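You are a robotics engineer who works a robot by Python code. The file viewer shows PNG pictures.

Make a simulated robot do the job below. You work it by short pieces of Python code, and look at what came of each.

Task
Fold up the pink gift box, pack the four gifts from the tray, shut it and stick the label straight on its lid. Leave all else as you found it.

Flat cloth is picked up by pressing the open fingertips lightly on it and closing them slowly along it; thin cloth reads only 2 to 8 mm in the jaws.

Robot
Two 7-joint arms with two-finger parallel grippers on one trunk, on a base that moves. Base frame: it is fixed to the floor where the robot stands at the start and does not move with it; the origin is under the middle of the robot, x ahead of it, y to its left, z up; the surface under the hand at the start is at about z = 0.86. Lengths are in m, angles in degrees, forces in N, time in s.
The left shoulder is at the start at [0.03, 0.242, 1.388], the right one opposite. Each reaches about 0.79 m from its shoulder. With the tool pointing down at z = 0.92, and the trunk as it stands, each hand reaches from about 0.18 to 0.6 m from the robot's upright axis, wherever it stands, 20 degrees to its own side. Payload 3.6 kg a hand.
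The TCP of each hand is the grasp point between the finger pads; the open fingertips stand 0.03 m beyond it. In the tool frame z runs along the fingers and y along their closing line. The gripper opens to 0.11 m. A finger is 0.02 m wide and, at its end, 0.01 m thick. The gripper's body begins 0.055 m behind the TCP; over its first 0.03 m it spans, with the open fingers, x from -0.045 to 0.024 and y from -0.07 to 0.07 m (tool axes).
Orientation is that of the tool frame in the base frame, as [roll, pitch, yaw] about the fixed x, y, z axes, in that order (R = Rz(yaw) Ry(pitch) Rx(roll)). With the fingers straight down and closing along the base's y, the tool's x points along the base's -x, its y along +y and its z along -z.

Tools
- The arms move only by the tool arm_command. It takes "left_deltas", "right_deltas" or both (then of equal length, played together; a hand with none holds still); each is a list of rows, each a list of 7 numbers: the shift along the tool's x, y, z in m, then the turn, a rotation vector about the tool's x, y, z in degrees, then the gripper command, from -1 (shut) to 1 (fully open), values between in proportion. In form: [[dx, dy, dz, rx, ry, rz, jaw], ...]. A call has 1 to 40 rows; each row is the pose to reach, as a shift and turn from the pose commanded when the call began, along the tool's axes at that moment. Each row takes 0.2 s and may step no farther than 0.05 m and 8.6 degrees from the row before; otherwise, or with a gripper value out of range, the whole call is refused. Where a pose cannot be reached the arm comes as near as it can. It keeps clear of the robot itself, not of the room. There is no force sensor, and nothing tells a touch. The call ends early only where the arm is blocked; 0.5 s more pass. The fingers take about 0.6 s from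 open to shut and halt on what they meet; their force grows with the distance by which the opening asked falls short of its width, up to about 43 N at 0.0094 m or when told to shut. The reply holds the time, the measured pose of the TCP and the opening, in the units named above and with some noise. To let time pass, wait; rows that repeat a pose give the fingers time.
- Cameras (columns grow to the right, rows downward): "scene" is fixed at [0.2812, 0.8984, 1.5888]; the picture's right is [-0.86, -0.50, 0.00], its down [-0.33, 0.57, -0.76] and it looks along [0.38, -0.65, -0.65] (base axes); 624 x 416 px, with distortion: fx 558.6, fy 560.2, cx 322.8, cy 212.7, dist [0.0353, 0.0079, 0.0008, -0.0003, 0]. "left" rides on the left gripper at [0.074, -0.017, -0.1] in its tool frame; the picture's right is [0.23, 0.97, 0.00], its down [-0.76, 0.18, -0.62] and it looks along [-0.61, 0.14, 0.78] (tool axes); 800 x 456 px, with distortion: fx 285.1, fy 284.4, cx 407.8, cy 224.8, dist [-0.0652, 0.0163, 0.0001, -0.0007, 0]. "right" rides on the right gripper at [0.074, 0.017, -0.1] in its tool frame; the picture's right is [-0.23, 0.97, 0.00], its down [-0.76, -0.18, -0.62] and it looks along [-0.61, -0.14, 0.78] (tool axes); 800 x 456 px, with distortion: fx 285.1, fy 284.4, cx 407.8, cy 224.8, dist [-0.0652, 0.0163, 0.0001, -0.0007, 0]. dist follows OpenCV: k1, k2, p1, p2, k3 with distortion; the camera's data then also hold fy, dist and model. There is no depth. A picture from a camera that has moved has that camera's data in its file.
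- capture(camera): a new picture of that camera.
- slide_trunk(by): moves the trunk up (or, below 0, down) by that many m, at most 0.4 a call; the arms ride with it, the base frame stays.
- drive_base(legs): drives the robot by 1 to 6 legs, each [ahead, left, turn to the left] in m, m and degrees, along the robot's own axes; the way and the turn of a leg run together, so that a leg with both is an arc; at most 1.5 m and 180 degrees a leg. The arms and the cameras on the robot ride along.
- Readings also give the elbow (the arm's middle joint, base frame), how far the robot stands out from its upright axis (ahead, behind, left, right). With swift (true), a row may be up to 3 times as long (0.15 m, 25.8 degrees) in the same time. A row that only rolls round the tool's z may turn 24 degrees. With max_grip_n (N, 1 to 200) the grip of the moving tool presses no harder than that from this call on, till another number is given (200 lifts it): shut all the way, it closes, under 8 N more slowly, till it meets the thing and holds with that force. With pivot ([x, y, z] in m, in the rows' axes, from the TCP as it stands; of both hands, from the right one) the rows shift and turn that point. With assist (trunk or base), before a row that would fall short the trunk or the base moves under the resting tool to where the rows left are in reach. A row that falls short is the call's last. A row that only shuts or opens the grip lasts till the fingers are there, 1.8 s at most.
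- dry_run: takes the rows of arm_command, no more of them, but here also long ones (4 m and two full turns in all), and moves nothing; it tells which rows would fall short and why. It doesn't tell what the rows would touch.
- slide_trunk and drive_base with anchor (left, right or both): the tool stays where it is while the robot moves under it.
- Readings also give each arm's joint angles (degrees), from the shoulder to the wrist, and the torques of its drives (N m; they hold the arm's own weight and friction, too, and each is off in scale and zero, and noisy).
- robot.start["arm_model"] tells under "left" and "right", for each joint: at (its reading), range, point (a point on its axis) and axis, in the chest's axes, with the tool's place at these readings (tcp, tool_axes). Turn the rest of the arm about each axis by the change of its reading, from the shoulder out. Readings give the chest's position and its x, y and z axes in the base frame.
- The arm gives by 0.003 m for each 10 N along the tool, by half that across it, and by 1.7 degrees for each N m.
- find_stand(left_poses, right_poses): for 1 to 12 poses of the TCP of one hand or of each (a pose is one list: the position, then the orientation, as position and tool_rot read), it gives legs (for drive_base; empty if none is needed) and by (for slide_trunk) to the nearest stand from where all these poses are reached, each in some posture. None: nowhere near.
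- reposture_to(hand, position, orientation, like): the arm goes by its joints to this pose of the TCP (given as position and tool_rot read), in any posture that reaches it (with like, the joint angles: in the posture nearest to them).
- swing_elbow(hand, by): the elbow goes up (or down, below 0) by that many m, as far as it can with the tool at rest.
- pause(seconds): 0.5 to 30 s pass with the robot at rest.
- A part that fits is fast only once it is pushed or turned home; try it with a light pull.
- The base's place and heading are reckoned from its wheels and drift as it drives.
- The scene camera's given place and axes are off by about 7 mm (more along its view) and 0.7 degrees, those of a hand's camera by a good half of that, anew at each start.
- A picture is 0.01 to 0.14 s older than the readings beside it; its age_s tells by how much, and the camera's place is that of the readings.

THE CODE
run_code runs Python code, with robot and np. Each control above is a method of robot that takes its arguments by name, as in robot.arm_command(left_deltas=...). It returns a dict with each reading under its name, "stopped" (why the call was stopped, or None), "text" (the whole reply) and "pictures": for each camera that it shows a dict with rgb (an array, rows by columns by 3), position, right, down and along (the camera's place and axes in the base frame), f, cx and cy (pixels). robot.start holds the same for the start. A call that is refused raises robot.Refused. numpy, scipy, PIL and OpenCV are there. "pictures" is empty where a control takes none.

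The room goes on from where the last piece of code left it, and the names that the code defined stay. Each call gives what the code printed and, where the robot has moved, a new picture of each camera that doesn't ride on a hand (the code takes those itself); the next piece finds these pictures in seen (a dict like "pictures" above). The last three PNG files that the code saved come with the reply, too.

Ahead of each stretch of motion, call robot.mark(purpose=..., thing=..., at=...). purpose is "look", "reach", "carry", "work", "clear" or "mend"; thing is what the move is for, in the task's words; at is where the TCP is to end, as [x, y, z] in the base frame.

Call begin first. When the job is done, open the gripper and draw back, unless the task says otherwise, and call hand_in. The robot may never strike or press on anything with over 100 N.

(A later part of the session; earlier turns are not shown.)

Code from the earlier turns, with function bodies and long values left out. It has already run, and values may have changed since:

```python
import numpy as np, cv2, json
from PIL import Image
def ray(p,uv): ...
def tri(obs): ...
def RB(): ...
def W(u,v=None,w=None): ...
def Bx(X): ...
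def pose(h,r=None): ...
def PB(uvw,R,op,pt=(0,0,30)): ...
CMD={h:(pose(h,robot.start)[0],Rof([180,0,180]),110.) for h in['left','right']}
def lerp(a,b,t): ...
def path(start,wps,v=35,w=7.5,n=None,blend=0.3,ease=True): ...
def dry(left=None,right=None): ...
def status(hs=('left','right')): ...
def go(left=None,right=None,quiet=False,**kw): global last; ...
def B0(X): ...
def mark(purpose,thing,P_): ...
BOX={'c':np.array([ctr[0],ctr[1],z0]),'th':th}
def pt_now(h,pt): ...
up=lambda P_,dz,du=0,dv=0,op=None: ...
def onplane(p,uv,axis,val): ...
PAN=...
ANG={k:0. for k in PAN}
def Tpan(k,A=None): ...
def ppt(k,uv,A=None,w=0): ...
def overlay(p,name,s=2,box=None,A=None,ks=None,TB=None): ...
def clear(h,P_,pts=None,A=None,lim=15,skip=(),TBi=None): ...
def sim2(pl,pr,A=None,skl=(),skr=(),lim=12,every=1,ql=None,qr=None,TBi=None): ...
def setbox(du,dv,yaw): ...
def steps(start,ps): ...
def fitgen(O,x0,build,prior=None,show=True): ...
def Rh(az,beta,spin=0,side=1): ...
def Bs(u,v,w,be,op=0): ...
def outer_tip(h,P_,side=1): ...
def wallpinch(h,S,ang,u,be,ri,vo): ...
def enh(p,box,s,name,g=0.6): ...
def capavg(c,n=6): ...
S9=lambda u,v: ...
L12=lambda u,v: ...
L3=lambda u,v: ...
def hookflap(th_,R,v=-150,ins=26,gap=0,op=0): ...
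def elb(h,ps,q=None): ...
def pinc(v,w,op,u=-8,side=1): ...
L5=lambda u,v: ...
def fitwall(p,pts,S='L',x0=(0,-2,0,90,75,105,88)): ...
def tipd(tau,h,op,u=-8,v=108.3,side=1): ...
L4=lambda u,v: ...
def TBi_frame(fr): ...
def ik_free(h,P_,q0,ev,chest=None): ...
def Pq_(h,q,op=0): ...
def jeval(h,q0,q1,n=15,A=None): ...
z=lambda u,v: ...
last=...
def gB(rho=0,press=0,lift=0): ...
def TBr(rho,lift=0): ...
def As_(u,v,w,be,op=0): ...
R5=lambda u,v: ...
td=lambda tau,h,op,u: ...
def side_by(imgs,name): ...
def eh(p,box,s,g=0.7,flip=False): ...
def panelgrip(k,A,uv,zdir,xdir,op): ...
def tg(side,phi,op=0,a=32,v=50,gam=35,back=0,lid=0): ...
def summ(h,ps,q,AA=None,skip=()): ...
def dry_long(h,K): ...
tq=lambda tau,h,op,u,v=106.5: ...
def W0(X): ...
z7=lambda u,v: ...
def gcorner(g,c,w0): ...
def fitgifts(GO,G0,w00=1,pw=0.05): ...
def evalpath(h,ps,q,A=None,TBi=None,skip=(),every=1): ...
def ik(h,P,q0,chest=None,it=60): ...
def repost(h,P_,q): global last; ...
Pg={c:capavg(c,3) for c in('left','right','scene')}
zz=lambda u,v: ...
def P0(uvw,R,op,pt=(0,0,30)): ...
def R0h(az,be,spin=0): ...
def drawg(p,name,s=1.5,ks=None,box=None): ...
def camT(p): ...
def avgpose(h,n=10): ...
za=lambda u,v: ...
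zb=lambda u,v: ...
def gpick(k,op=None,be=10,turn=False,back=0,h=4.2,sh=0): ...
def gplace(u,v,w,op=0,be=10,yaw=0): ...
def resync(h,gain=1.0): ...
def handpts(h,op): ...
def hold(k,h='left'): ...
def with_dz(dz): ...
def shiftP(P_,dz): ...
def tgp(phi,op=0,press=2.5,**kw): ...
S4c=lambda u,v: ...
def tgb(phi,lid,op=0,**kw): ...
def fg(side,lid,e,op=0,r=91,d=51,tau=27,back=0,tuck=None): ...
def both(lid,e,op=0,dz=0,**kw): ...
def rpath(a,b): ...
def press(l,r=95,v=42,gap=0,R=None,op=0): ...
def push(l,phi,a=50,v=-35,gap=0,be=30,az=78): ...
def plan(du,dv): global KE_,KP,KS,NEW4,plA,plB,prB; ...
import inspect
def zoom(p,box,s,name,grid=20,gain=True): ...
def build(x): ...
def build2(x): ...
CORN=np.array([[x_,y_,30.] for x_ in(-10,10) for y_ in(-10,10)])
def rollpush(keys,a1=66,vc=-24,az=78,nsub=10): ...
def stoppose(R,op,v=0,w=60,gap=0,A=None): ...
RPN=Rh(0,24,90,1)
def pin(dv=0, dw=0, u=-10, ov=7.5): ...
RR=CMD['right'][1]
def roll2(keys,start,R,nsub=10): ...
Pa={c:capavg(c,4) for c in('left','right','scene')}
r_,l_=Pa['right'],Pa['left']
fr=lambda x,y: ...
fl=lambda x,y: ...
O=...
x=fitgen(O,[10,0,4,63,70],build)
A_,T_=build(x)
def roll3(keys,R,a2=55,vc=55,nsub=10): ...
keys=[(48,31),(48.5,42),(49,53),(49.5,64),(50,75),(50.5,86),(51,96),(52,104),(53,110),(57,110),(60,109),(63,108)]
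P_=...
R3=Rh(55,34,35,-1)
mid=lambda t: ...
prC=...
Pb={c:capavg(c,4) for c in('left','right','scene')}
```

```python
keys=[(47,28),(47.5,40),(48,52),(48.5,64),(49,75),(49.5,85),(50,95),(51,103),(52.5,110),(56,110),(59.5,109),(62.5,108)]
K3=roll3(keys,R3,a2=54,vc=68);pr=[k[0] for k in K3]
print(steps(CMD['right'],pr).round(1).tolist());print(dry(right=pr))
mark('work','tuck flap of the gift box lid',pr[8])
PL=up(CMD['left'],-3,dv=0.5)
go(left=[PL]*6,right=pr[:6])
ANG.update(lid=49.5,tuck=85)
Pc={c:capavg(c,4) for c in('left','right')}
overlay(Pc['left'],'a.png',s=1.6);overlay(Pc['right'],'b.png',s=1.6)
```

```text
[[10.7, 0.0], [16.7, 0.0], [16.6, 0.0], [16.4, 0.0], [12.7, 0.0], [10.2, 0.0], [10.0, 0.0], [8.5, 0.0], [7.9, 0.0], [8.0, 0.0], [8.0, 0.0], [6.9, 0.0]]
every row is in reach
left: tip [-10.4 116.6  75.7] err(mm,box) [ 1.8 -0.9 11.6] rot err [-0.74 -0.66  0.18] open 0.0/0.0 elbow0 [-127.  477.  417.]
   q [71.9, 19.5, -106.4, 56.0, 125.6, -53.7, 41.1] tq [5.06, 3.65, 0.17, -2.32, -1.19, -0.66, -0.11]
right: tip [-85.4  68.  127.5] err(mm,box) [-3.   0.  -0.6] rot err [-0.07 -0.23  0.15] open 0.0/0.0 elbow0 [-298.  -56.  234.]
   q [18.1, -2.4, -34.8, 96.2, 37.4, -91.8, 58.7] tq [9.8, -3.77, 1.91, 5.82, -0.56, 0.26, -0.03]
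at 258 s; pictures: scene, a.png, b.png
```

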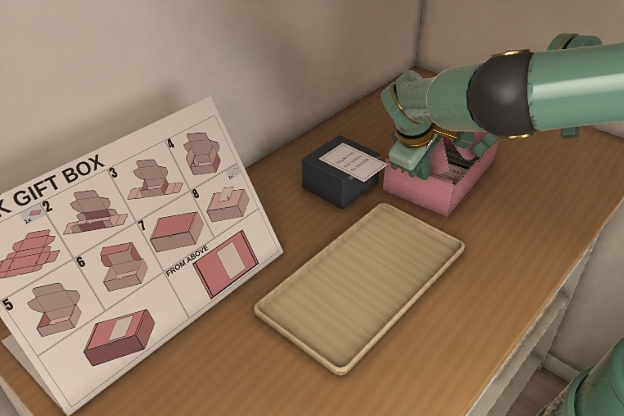

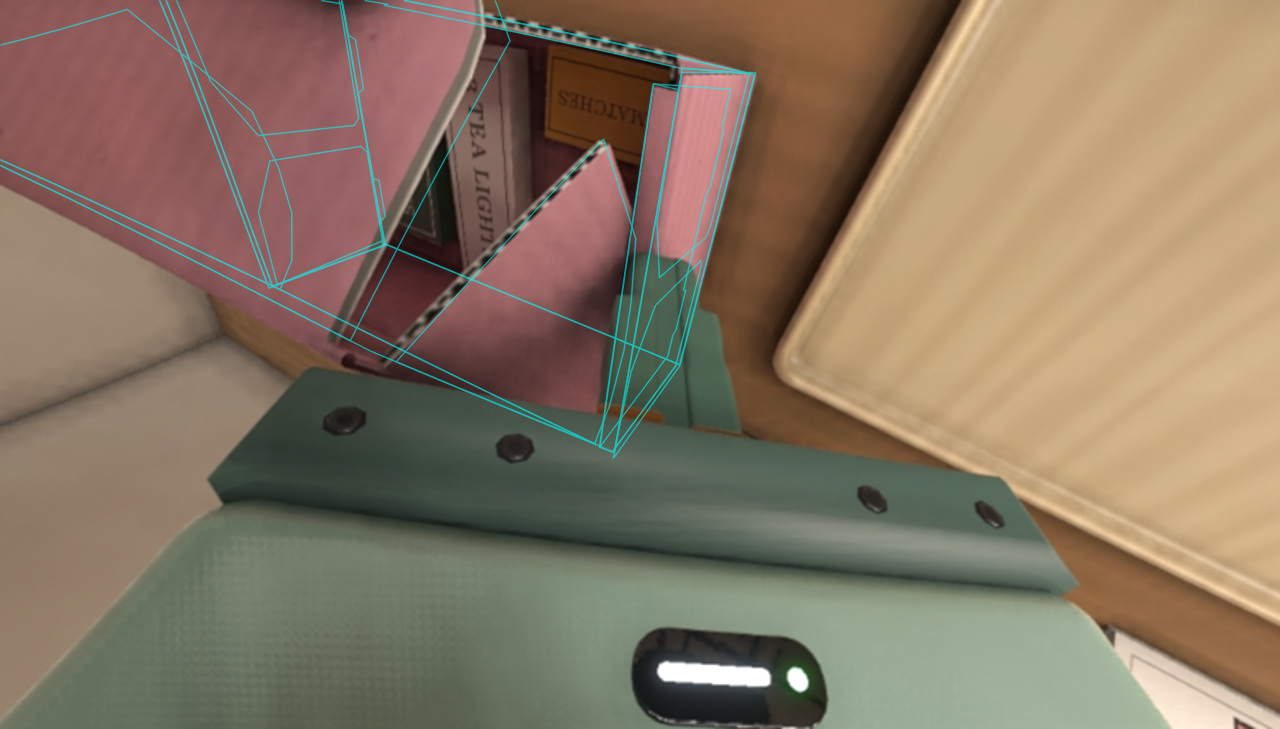

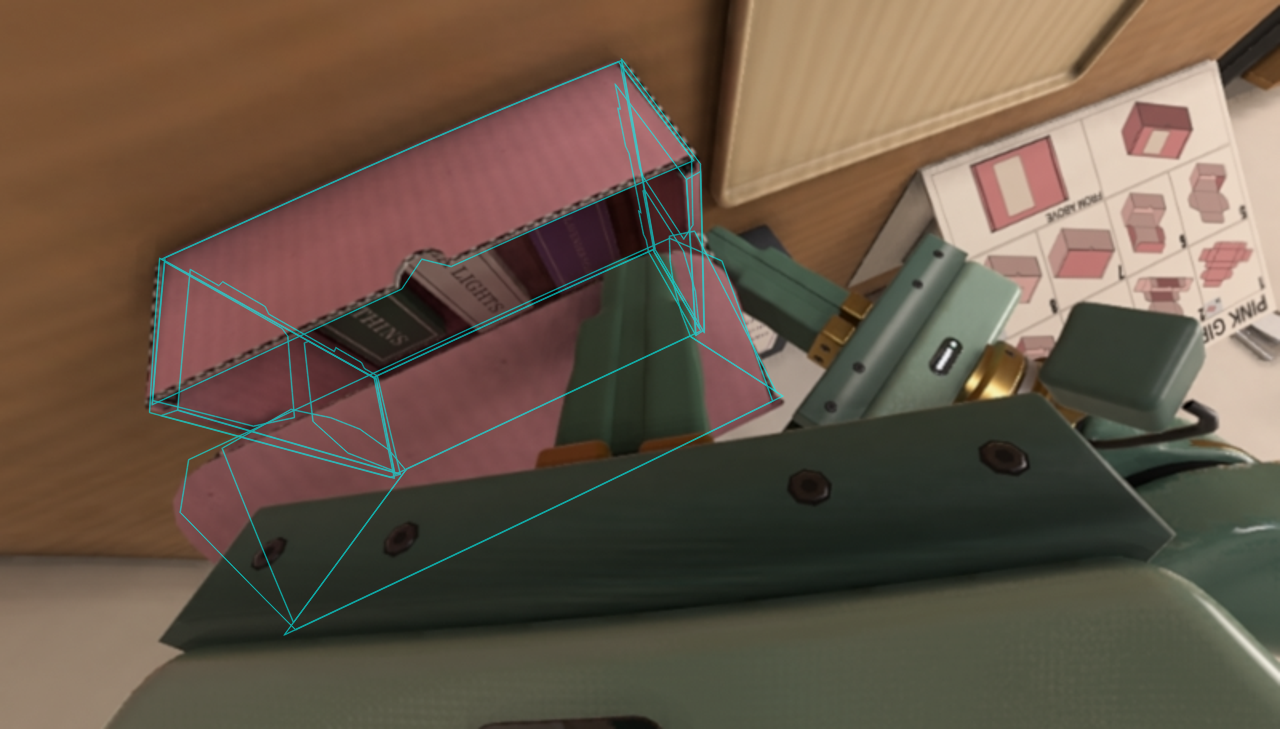

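```python
pr2=[up(p,0,du=1.5) for p in pr]
go(right=pr2[6:9])
ANG.update(lid=52.5,tuck=108)
Pd={c:capavg(c,4) for c in('left','right')}
overlay(Pd['left'],'a.png',s=3,box=(60,0,520,300));overlay(Pd['right'],'b.png',s=3,box=(60,0,540,380));zoom(Pd['right'],(60,0,540,380),3,'c.png')
```

```text
right: tip [-67.2  67.7 110.2] err(mm,box) [-3.7 -0.3  2.1] rot err [-0.07 -0.23  0.05] open 0.0/0.0 elbow0 [-287.  -54.  236.]
   q [20.5, -2.3, -35.1, 89.3, 36.4, -85.4, 55.7] tq [9.22, -2.93, 1.91, 5.7, -0.55, 0.24, -0.04]
at 259 s; pictures: scene, a.png, b.png, c.png
```

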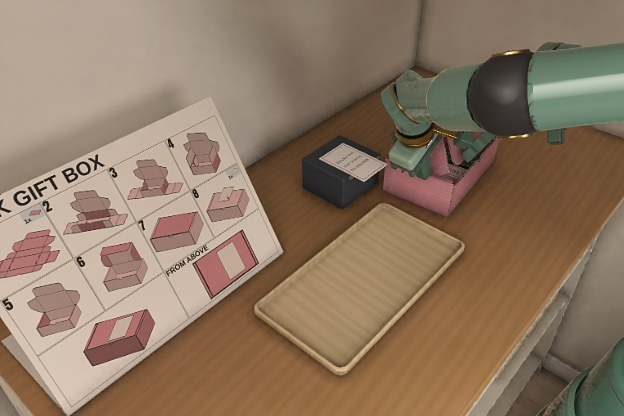

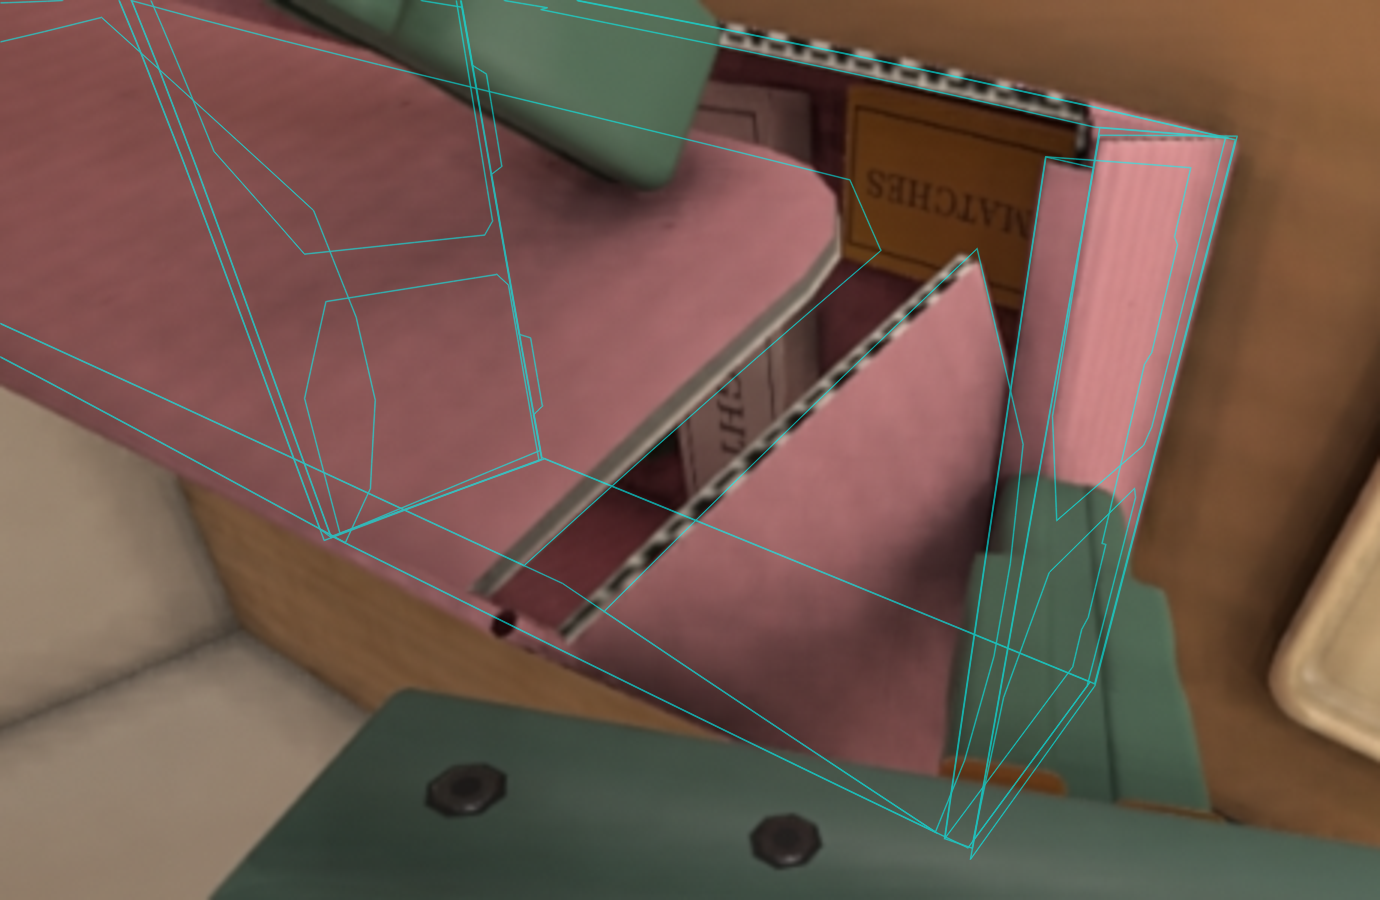

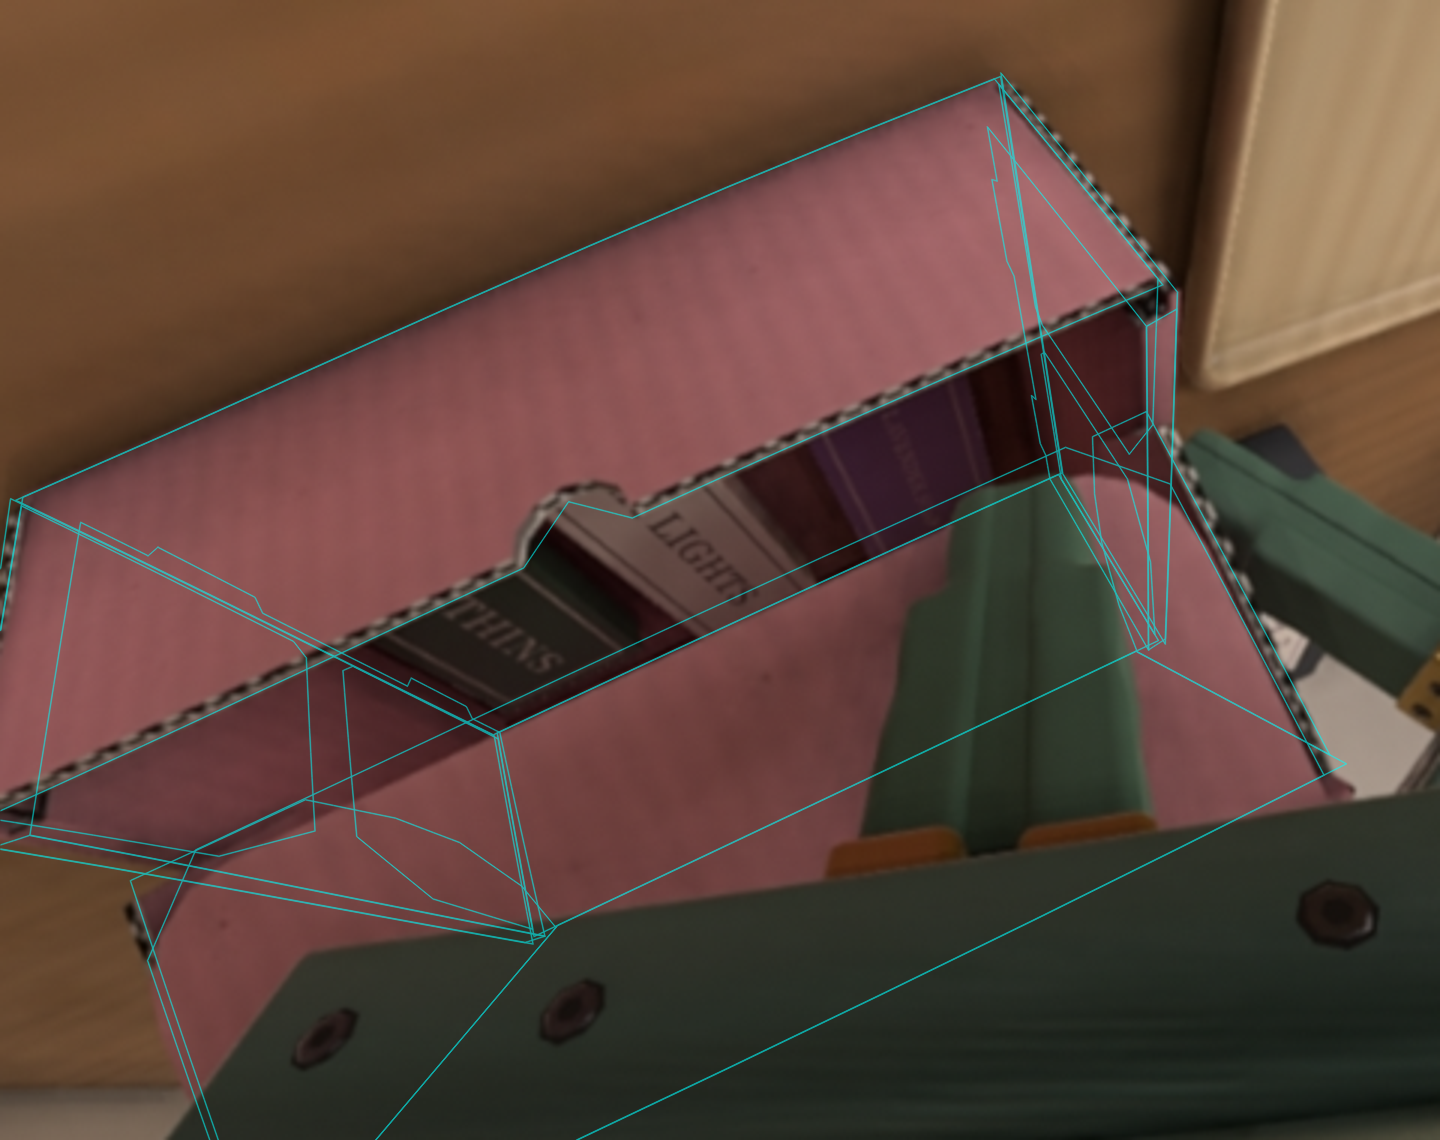

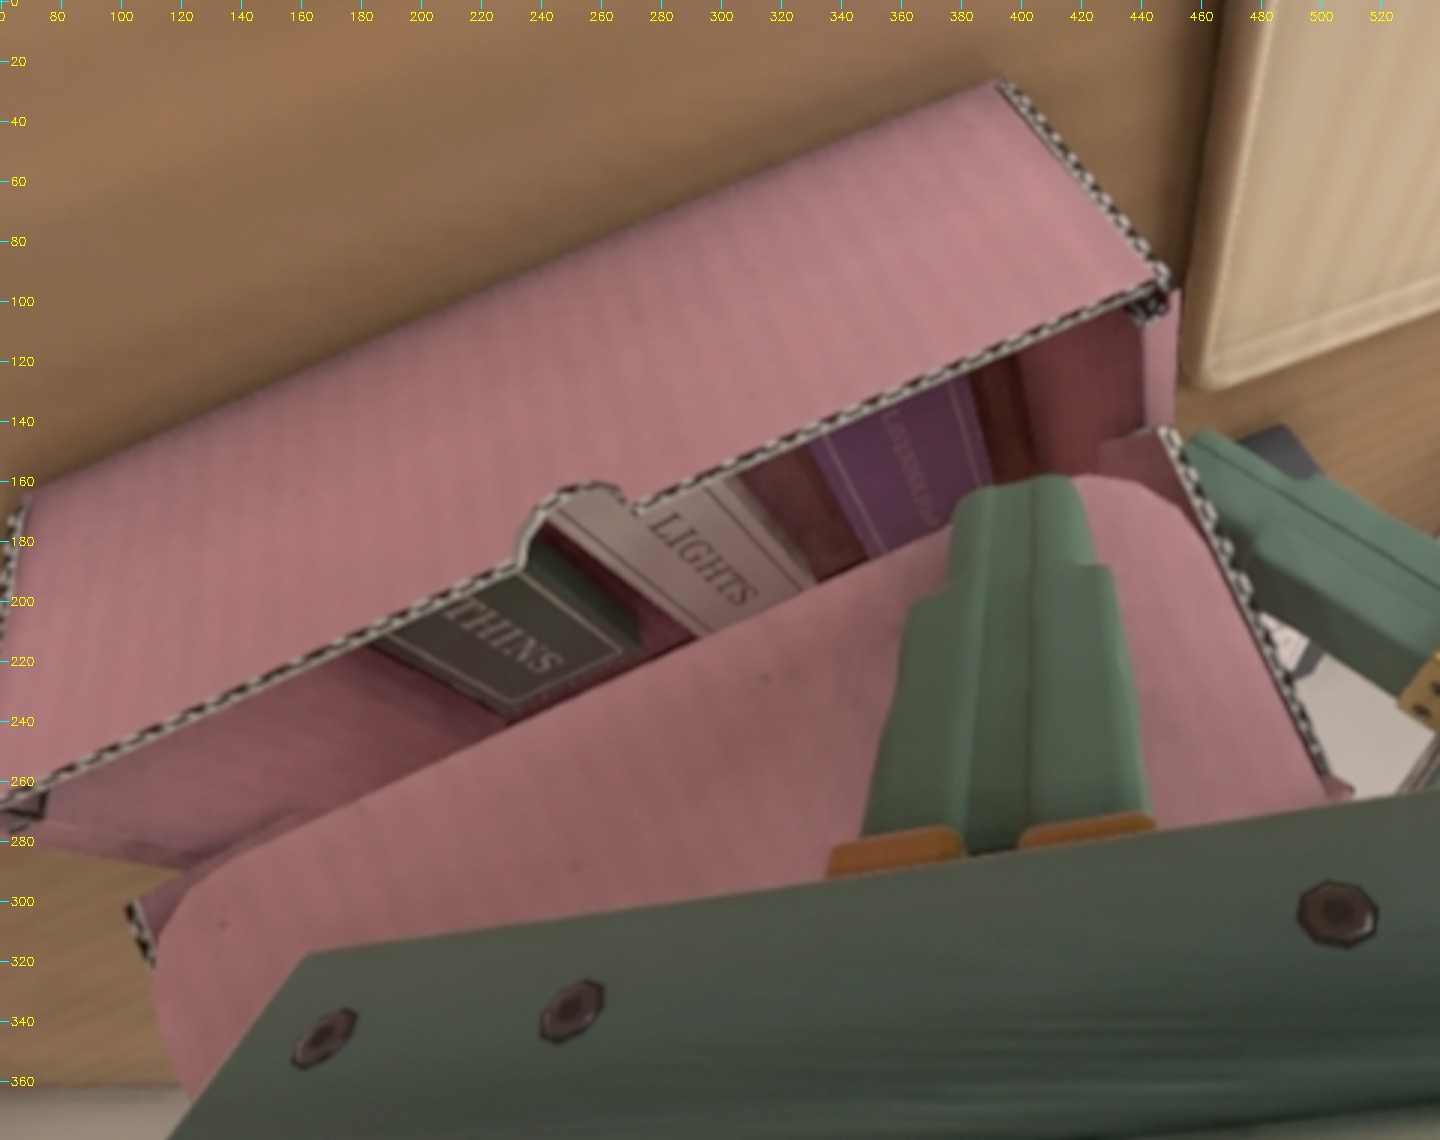

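```python
def lineuw(obs):
    A=[];b=[]
    for p,px in obs:
        o=Bx(p['position'])[[0,2]];d=(ray(p,np.array([px],float))@RB())[0][[0,2]];n=np.array([-d[1],d[0]])/np.linalg.norm(d);A.append(n);b.append(n@o)
    s=np.linalg.lstsq(np.array(A),np.array(b),rcond=None)[0];return s.round(1),(np.array(A)@s-b).round(1)
r_,l_=Pd['right'],Pd['left']
print('tuck tip',lineuw([(r_,(228,241)),(r_,(331,193)),(r_,(376,174)),(l_,(293.3,43.3)),(l_,(170,9))]))
print('F top mid',lineuw([(r_,(190,209.5)),(r_,(330,144.5)),(r_,(400,114)),(l_,(310,14)),(l_,(400,34))]))
print('finger',pt_now('right',(0,0,30)),[pt_now('right',c) for c in CORN])
O=[(r_,'lid',(287,102.5,-1),(510,263)),(l_,'lid',(287,102.5,-1),(60+505/3,622/3))]
print(Bx(tri([(r_,(510,263)),(l_,(60+505/3,622/3))])[0]) if False else lineuw([(r_,(510,263)),(l_,(60+505/3,622/3))]))
```

```text
tuck tip (array([-65.6,  99. ]), array([ 0.2,  0.3, -0.4, -1. ,  1. ]))
F top mid (array([-74.4,  77.6]), array([-0.2,  0.2,  0.1,  0.2, -0.2]))
finger [-67.2  67.7 110.2] [array([-57.5,  57.5, 111.6]), array([-59.2,  76.4, 118. ]), array([-75.2,  59.1, 102.4]), array([-76.8,  77.9, 108.7])]
(array([-35.5, 164.3]), array([-0.,  0.]))
at 259 s; pictures: none, as the robot has not moved
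```

```python
c0=Bx(CMD['right'][0]+CMD['right'][1]@(CORN[0]/1000));print(c0,CORN[0])
R4=Rh(40,25.5,50,-1)
def arcpt(c,D,dr=0):
    d=np.array([72-c[0],c[2]-77.5]);r=np.linalg.norm(d)+dr;a=np.arctan2(d[1],d[0])-np.radians(D);return np.array([72-r*np.cos(a),c[1],77.5+r*np.sin(a)])
mR=lambda t:lerp((np.zeros(3),R3,0),(np.zeros(3),R4,0),t)[1]
DD=[(2.5,0.2),(6,0.5),(9.5,0.82),(11.7,1),(12.3,1)]
prD=[PB(arcpt(c0,D),mR(t),0,pt=CORN[0]) for D,t in DD]
print(steps(CMD['right'],prD).round(1).tolist());print(dry(right=prD))
tl,Rl=pose('left')
sim2([(tl,Rl,0.)]*len(prD),prD,A=[dict(ANG,lid=51+D,tuck=107) for D,t in DD],lim=10,skl=[(a,b) for a in('f+','f-') for b in PAN])
print([Bx(prD[-1][0]+R4@c/1000).round(1) for c in CORN])
```

```text
[-53.9150231   57.75918851 109.38669979] [-10. -10.  30.]
[[4.6, 2.3], [6.5, 3.4], [6.7, 3.6], [4.4, 2.1], [1.4, 0.0]]
every row is in reach
 0 |L [-10 117  76] e0 dq0 m38j5 el480 {} |R [-65  68 103] e0 dq3 m20j2 el-49 {'f+:tuck': 0, 'f-:tuck': 0} hh28
 1 |L [-10 117  76] e0 dq0 m38j5 el480 {} |R [-66  68  96] e0 dq3 m19j2 el-45 {'f+:tuck': 0, 'f-:tuck': 0} hh22
 2 |L [-10 117  76] e0 dq0 m38j5 el480 {} |R [-67  68  88] e0 dq4 m18j2 el-41 {'f+:F': 9, 'f+:tuck': 0, 'f-:F': 5, 'f-:tuck': 0, 'body:lid': 9, 'body:tuck': 9} hh17
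 3 |L [-10 117  76] e0 dq0 m38j5 el480 {} |R [-68  68  84] e0 dq2 m18j2 el-38 {'f+:F': 5, 'f+:tuck': 0, 'f-:F': 2, 'f-:tuck': 0, 'body:lid': 7, 'body:tuck': 8} hh14
 4 |L [-10 117  76] e0 dq0 m38j5 el480 {} |R [-68  68  82] e0 dq0 m18j2 el-38 {'f+:F': 4, 'f+:tuck': 0, 'f-:F': 1, 'f-:tuck': 0, 'body:lid': 6, 'body:tuck': 8} hh14
[array([-57.8,  57.8,  81.8]), array([-58.8,  76.6,  88.4]), array([-77. ,  58.7,  76.3]), array([-78. ,  77.6,  82.9])]
at 259 s; pictures: scene
```

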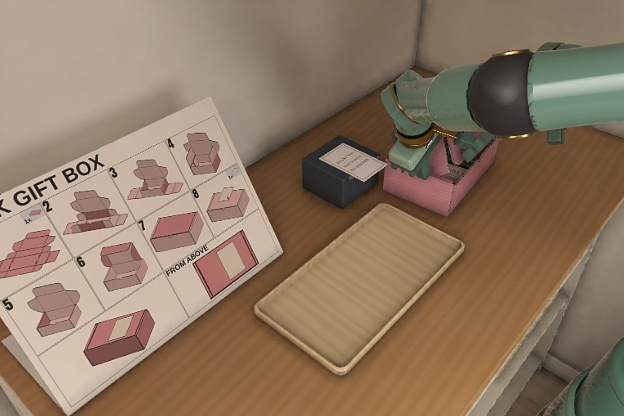

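```python
mark('work','tuck flap of the gift box lid',prD[-1])
go(right=prD[:3]+prD[4:])
ANG.update(lid=63,tuck=106)
Pe={c:capavg(c,4) for c in('left','right')}
zoom(Pe['left'],(60,0,520,300),3,'a.png');zoom(Pe['right'],(60,0,540,380),3,'b.png');overlay(Pe['left'],'c.png',s=3,box=(60,0,520,300))
print([pt_now('right',c) for c in CORN])
```

```text
right: tip [-69.7  68.   83.3] err(mm,box) [-1.8  0.3  1. ] rot err [ 0.12 -0.04  0.08] open 0.0/0.0 elbow0 [-262.  -38.  254.]
   q [25.4, -5.3, -31.7, 78.3, 46.1, -93.0, 54.8] tq [11.63, -4.98, 1.72, 5.91, 0.04, 0.32, -0.04]
[array([-59.6,  58.1,  82.8]), array([-60.6,  77. ,  89.4]), array([-78.8,  59.1,  77.3]), array([-79.8,  77.9,  83.9])]
at 260 s; pictures: scene, a.png, b.png, c.png
```

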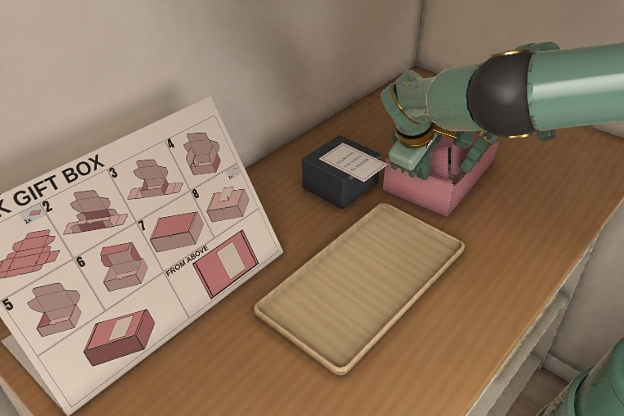

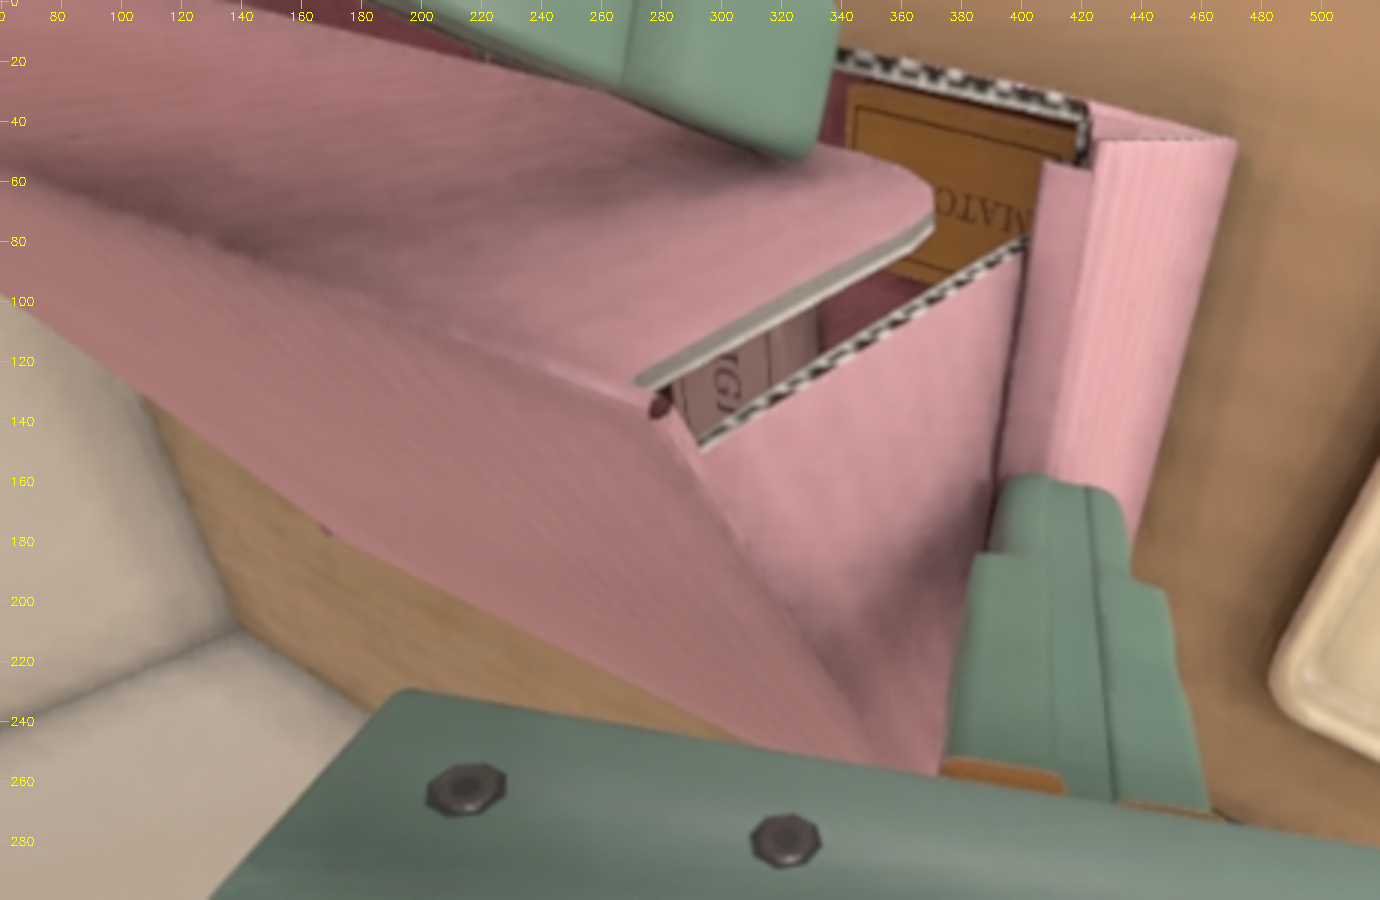

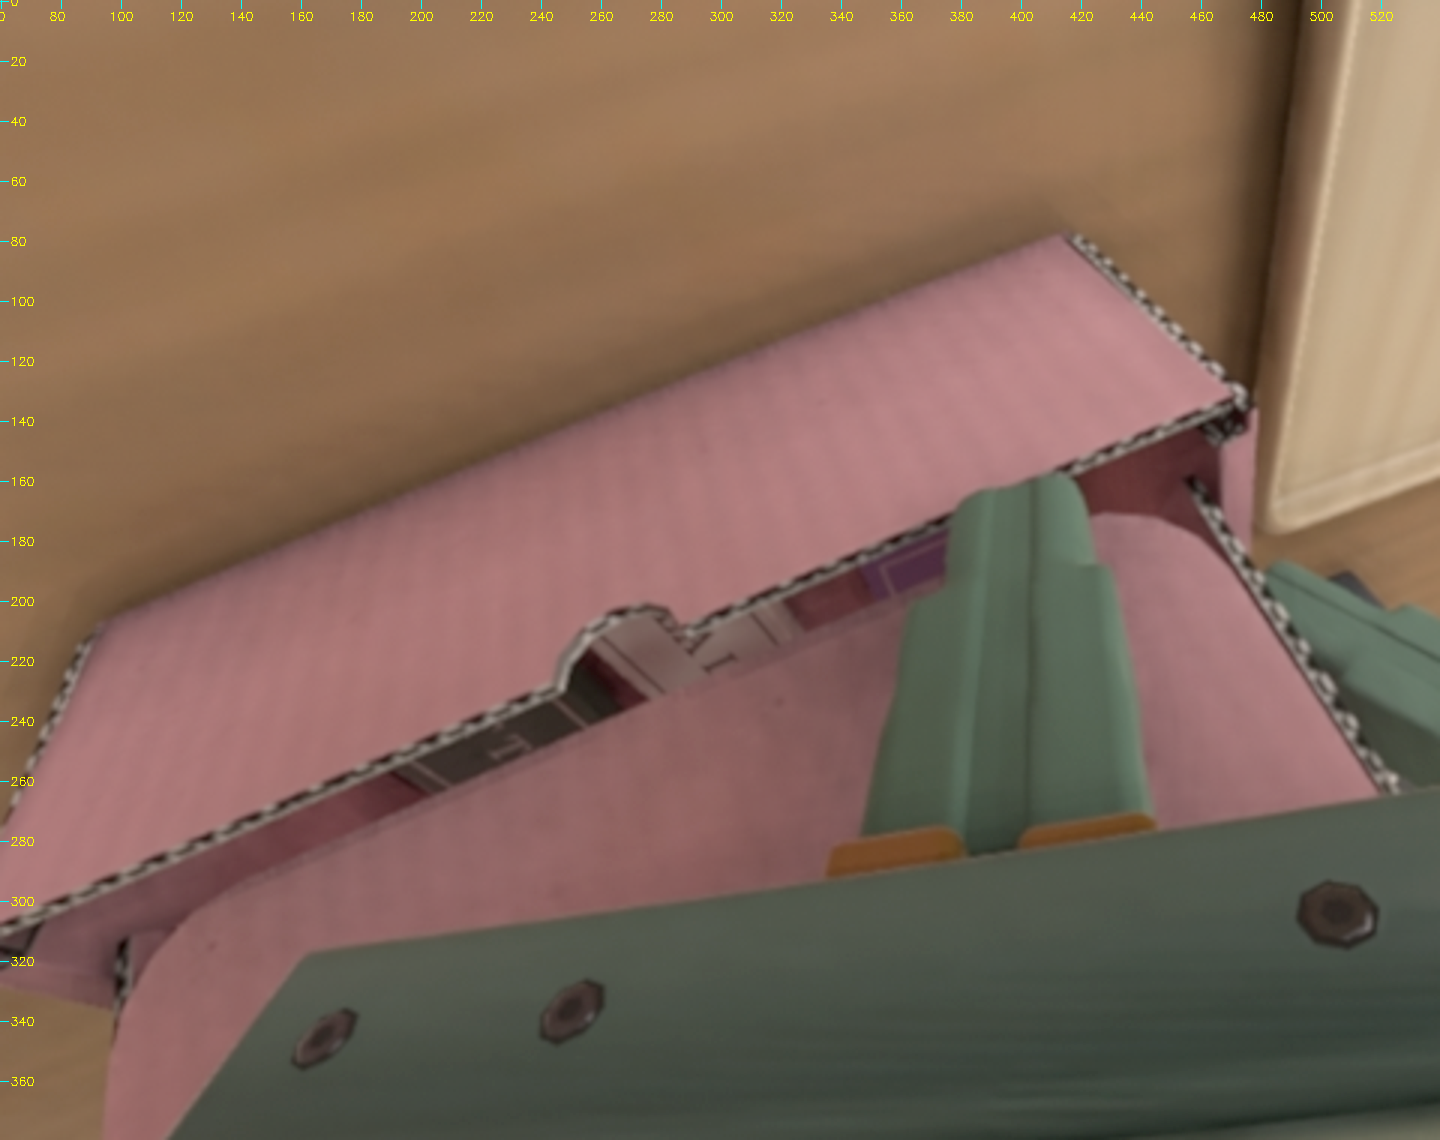

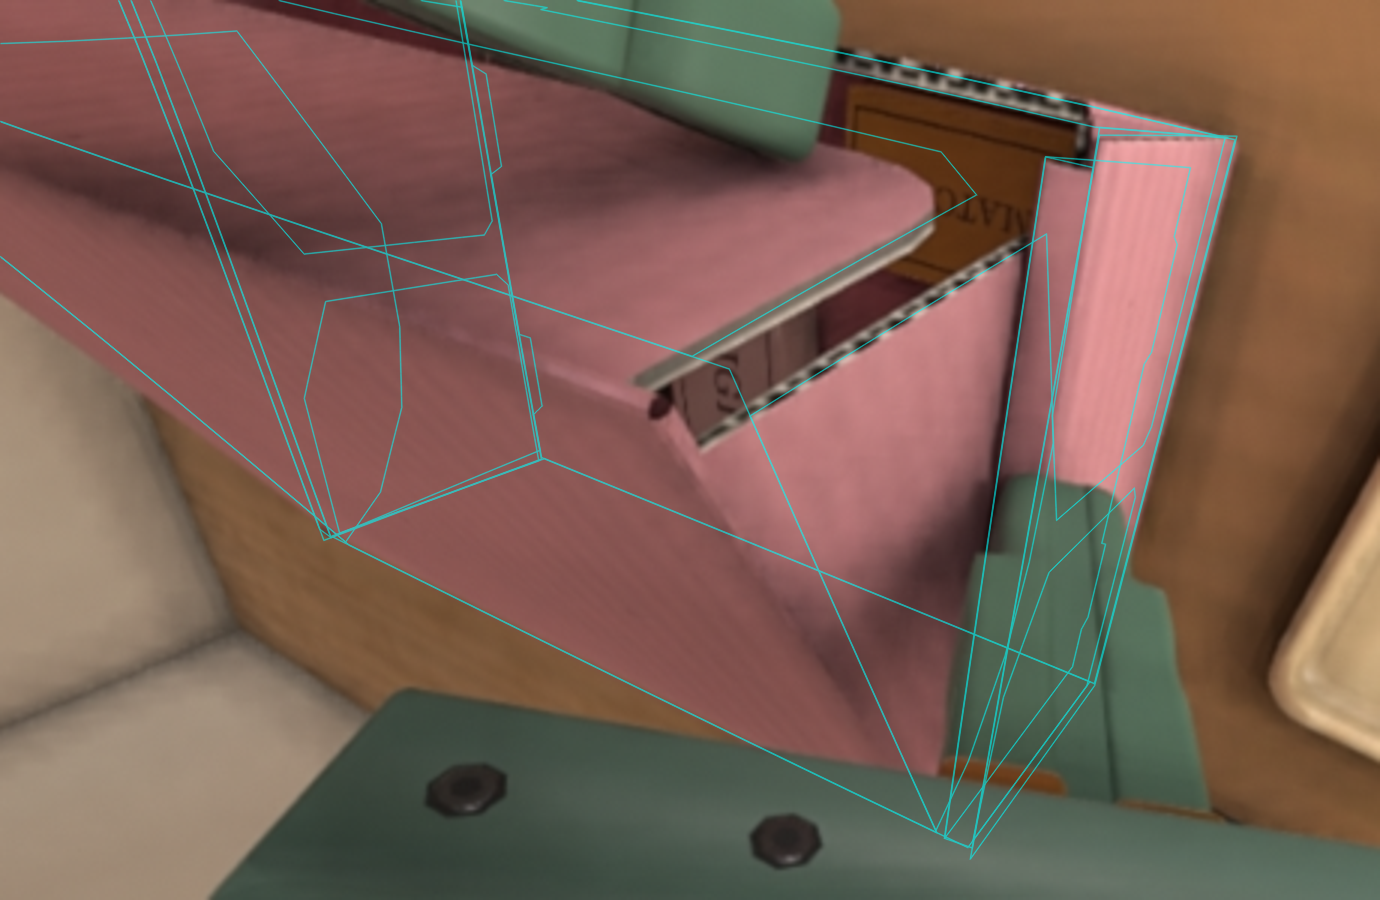

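```python
r_,l_=Pe['right'],Pe['left']
print('tuck tip',lineuw([(r_,(200,269)),(r_,(276,232.5)),(r_,(370,193)),(l_,(340,50)),(l_,(200,14.5))]))
print('F top mid',lineuw([(r_,(190,254)),(r_,(330,193)),(r_,(440,146.5)),(l_,(345,21)),(l_,(400,34))]))
for px in((279.5,135),):
    print('lid corner on v=103.5',onplane(l_,np.array([px]),1,103.5))
print('same earlier',onplane(Pd['left'],np.array([(60+505/3,622/3)]),1,103.5))
print('tuck corner',onplane(l_,np.array([(371,70.)]),1,95),onplane(Pd['left'],np.array([(60+838/3,232/3)]),1,95))
```

```text
tuck tip (array([-63.6,  77.6]), array([-0.7,  0.7,  0. , -0.6,  0.6]))
F top mid (array([-74.4,  77.6]), array([-0. , -0. ,  0. ,  0.2, -0.2]))
lid corner on v=103.5 [[-51.  103.5 148.7]]
same earlier [[-38.3 103.5 166.5]]
tuck corner [[-60.2  95.   89.6]] [[-59.4  95.  111.2]]
at 260 s; pictures: none, as the robot has not moved
```

```python
ANG.update(lid=59.3,tuck=109,F=88.5)
PRh=up(CMD['right'],-5.5,du=-1.5)
def press2(l,r=88,v=78,gap=0): return press(l,r,v,gap,R=RPN)
plQ=path(CMD['left'],[pin(5,14),PB([-8,124,125],RPN,0),PB([-4,104,148],RPN,0),press2(59.3,gap=8)],v=26,w=8,blend=0.4)+[press2(l) for l in(60.5,64,68)]
print(steps(CMD['left'],plQ).round(1).tolist());print(dry(left=plQ))
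sim2(plQ,[CMD['right']]*len(plQ),A=[ANG]*(len(plQ)-3)+[dict(ANG,lid=l) for l in(60.5,64,68)],lim=10,skr=[(a,b) for a in('f+','f-','body') for b in PAN])
```

```text
[[13.0, 0.0], [23.7, 0.0], [23.5, 0.0], [23.3, 0.0], [22.5, 0.0], [9.5, 0.0], [10.0, 0.0], [5.8, 0.0], [6.7, 0.0]]
every row is in reach
 0 |L [-11 119  77] e0 dq1 m38j5 el480 {'f+:oL': 4, 'f+:bL': 6, 'f-:eFL': 10, 'f-:oL': 0, 'f-:bL': 0, 'f-:iL': 4, 'f-:dL': 5} |R [-68  68  82] e0 dq0 m17j2 el-38 {} hh14
 1 |L [ -9 121 100] e0 dq4 m38j5 el490 {'f-:dL': 7} |R [-68  68  82] e0 dq0 m17j2 el-38 {} hh19
 2 |L [ -8 122 124] e0 dq3 m37j5 el498 {'f-:dL': 8} |R [-68  68  82] e0 dq0 m17j2 el-38 {} hh25
 3 |L [ -5 108 142] e0 dq2 m37j5 el492 {} |R [-68  68  82] e0 dq0 m17j2 el-38 {} hh31
 4 |L [  2  86 141] e0 dq5 m35j5 el469 {'f+:lid': 10} |R [-68  68  82] e0 dq0 m17j2 el-38 {} hh29
 5 |L [  4  78 138] e0 dq3 m35j5 el458 {'f+:lid': 8} |R [-68  68  82] e0 dq0 m17j2 el-38 {} hh20
 6 |L [ -1  78 129] e0 dq1 m36j5 el459 {'f+:lid': 0, 'f-:lid': 3} |R [-68  68  82] e0 dq0 m17j2 el-38 {} hh17
 7 |L [ -4  78 124] e0 dq1 m37j5 el460 {'f+:lid': 0, 'f-:lid': 3} |R [-68  68  82] e0 dq0 m17j2 el-38 {} hh14
 8 |L [ -7  78 118] e0 dq1 m37j5 el461 {'f+:lid': 0, 'f-:lid': 4} |R [-68  68  82] e0 dq0 m17j2 el-38 {} hh14
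at 260 s; pictures: scene
```

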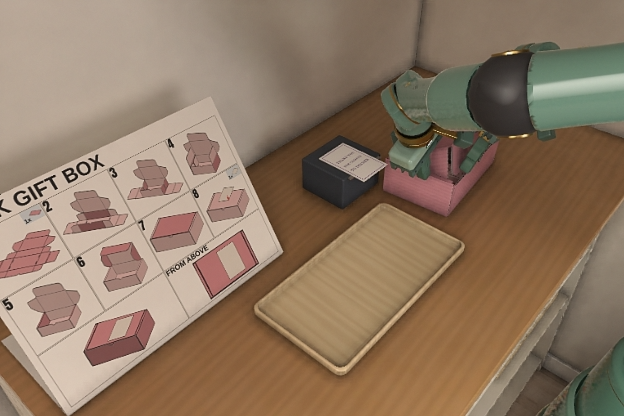

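```python
from scipy.spatial import cKDTree
def hh(PL_,PR_):
    DL={k:PL_[0]+v@PL_[1].T/1000 for k,v in handpts('left',PL_[2]).items()};DR={k:PR_[0]+v@PR_[1].T/1000 for k,v in handpts('right',PR_[2]).items()}
    return min((round(cKDTree(a).query(b)[0].min()*1000),ka,kb) for ka,a in DL.items() for kb,b in DR.items())
def press2(l,r=80,v=82,gap=0): return press(l,r,v,gap,R=RPN)
plQ=path(CMD['left'],[pin(5,14),PB([-6,124,122],RPN,0),PB([2,106,144],RPN,0),press2(59.3,gap=8)],v=26,w=8,blend=0.4)+[press2(l) for l in(60.5,64,68)]
print([hh(p,PRh) for p in plQ])
print([clear('left',p,None,ANG,8) for p in plQ[:-3]])
mark('mend','front wall of the gift box (hold the box)',PRh)
go(right=[up(CMD['right'],-3,du=-1.5),PRh])
Pf={c:capavg(c,4) for c in('left','right')}
zoom(Pf['left'],(160,0,520,220),3.5,'a.png');zoom(Pf['right'],(200,60,540,320),3.5,'b.png')
print([pt_now('right',c) for c in CORN])
```

```text
[(16, 'body', 'body'), (22, 'body', 'body'), (29, 'body', 'body'), (38, 'body', 'body'), (33, 'cam', 'body'), (25, 'cam', 'body'), (22, 'cam', 'body'), (20, 'cam', 'body'), (18, 'cam', 'body')]
[{'f+:oL': 4, 'f+:bL': 6, 'f-:oL': 0, 'f-:bL': 0, 'f-:iL': 3, 'f-:dL': 5}, {'f-:dL': 7}, {}, {}, {}, {'f+:lid': 8}]
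right: tip [-71.4  66.9  79.5] err(mm,box) [-2.1 -0.9  2.6] rot err [ 0.21 -0.25  0.21] open 0.0/0.0 elbow0 [-262.  -39.  252.]
   q [25.0, -5.2, -31.9, 78.4, 45.6, -92.2, 54.5] tq [9.27, -3.31, 0.87, 4.13, -0.14, 0.18, -0.06]
[array([-61.3,  57.1,  79. ]), array([-62.4,  75.9,  85.6]), array([-80.5,  58. ,  73.4]), array([-81.5,  76.8,  80. ])]
at 260 s; pictures: scene, a.png, b.png
```

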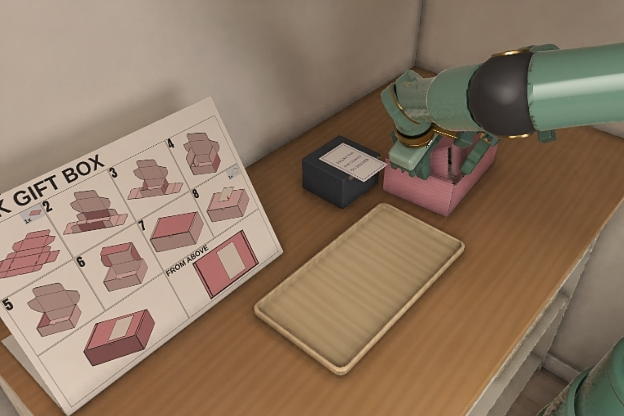

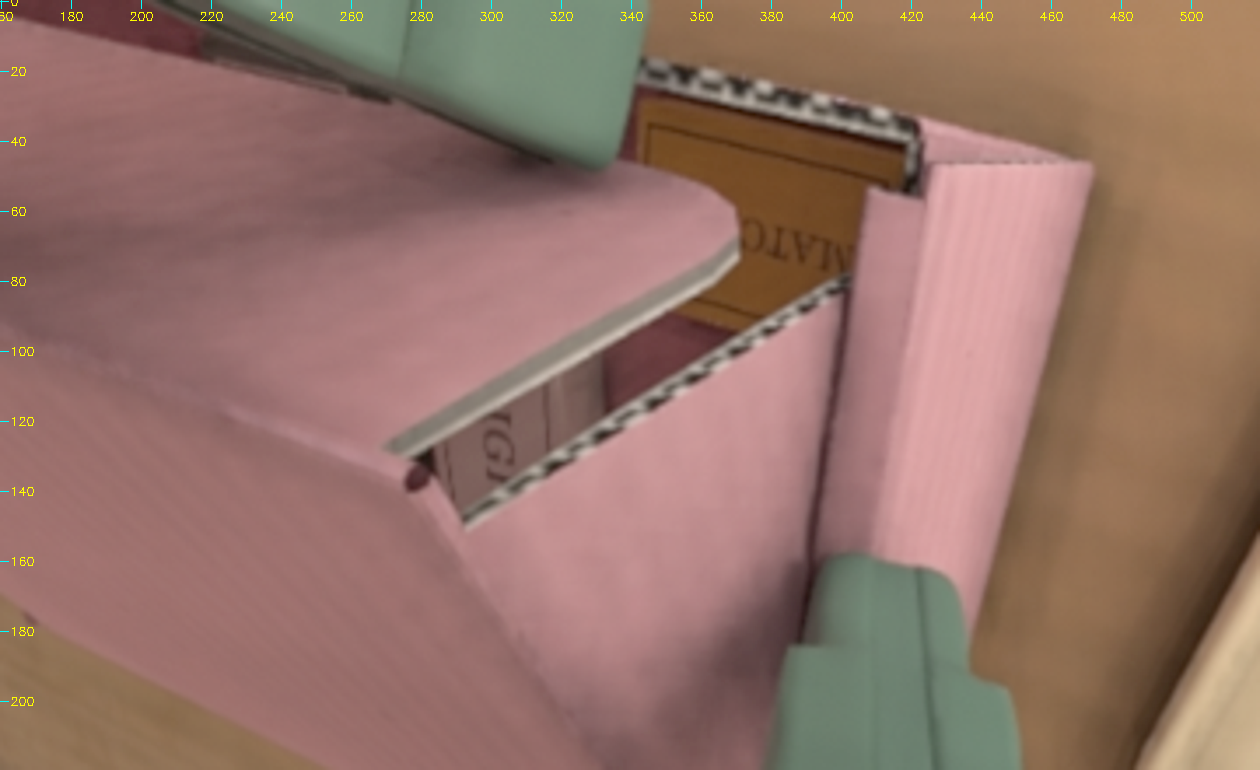

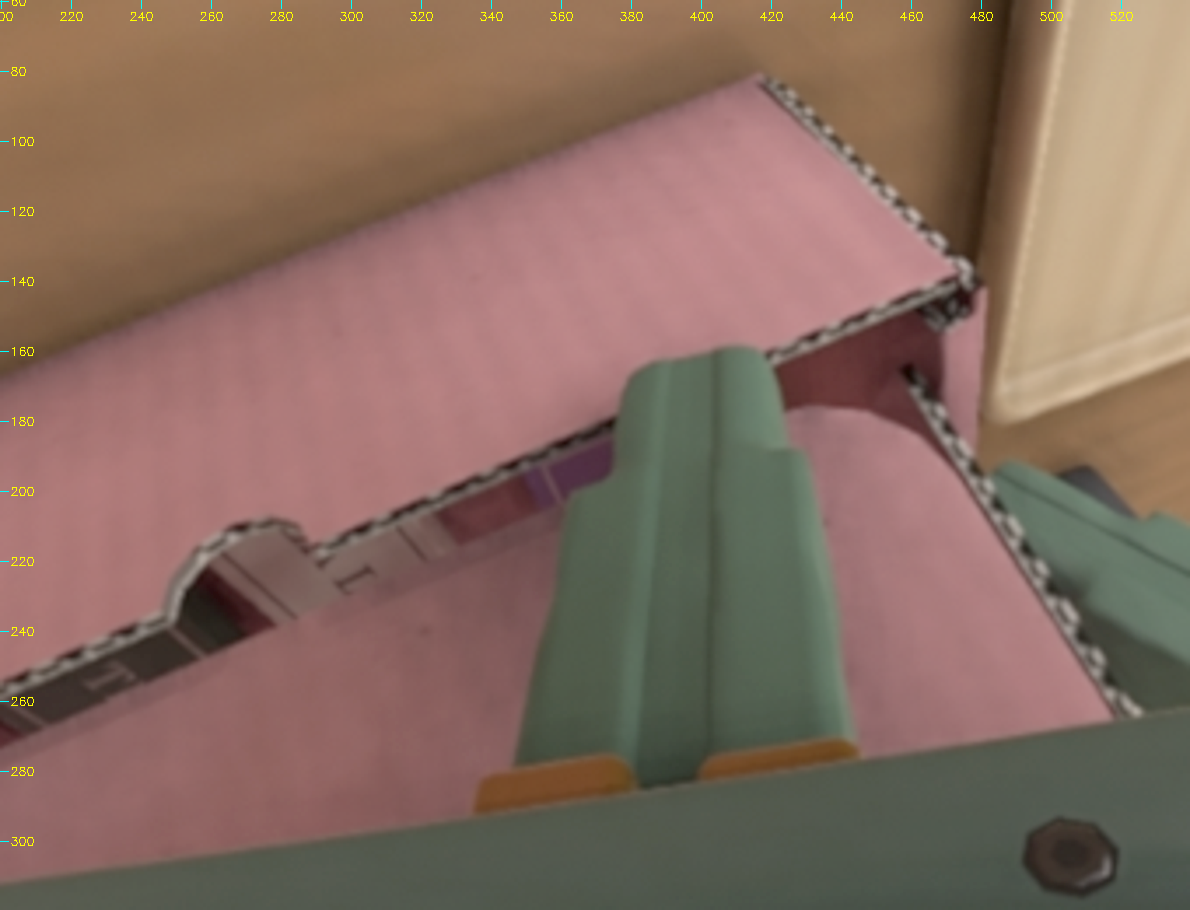

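```python
PRh2=up(PRh,-2.5,du=0.3)
go(right=[PRh2],quiet=True);status(['right'])
print([pt_now('right',c) for c in CORN[[0,2]]])
assert pt_now('right',CORN[0])[2]>77.6
mark('work','lid of the gift box',plQ[-1])
go(left=plQ)
status(['right'])
ANG.update(lid=67,tuck=106)
Pg={c:capavg(c,4) for c in('left','right','scene')}
overlay(Pg['left'],'a.png',s=1.6);zoom(Pg['right'],(60,0,540,380),3,'b.png');overlay(Pg['scene'],'c.png',s=4,box=(360,70,624,270))
```

```text
right: tip [-71.4  67.3  77.7] err(mm,box) [-2.4 -0.5  3.3] rot err [ 0.21 -0.25  0.11] open 0.0/0.0 elbow0 [-265.  -42.  252.]
   q [25.0, -5.2, -32.0, 78.1, 45.5, -91.9, 54.4] tq [8.66, -3.27, 1.1, 3.77, -0.15, 0.29, -0.04]
[array([-61.3,  57.4,  77.2]), array([-80.5,  58.4,  71.6])]
Traceback (most recent call last):
  File "code238", line 4, in <module>
    assert pt_now('right',CORN[0])[2]>77.6
           ^^^^^^^^^^^^^^^^^^^^^^^^^^^^^^^
AssertionError
at 261 s; pictures: scene
```

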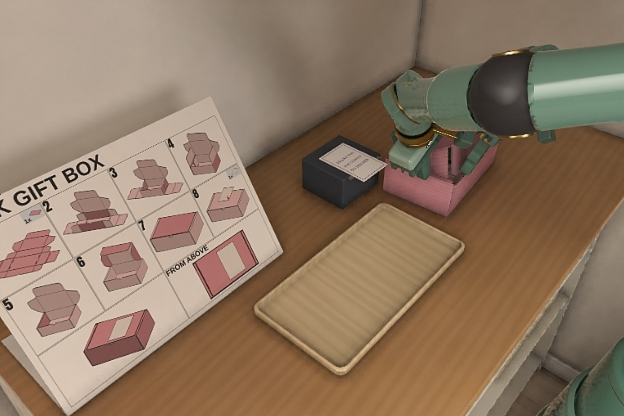

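```python
Pg={c:capavg(c,6) for c in('left','right')}
a=zoom(Pg['left'],(200,0,480,170),4.5,None);b=zoom(Pf['left'],(200,0,480,170),4.5,None);Image.fromarray(np.vstack([b,a])).save('a.png')
a=zoom(Pg['right'],(240,100,520,260),4.5,None);b=zoom(Pf['right'],(240,100,520,260),4.5,None);Image.fromarray(np.vstack([b,a])).save('b.png')
status()
```

```text
left: tip [-10.3 116.6  75.7] err(mm,box) [ 1.9 -0.9 11.6] rot err [-0.75 -0.76  0.08] open 0.0/0.0 elbow0 [-127.  477.  417.]
   q [71.9, 19.5, -106.4, 55.9, 125.6, -53.7, 41.1] tq [6.32, 3.94, -0.28, -1.17, -0.98, -0.64, -0.05]
right: tip [-71.4  67.3  77.7] err(mm,box) [-2.4 -0.5  3.3] rot err [ 0.21 -0.25  0.11] open 0.0/0.0 elbow0 [-265.  -42.  252.]
   q [25.0, -5.2, -32.0, 78.1, 45.5, -91.9, 54.4] tq [8.66, -3.27, 1.1, 3.77, -0.15, 0.29, -0.04]
at 261 s; pictures: a.png, b.png
```

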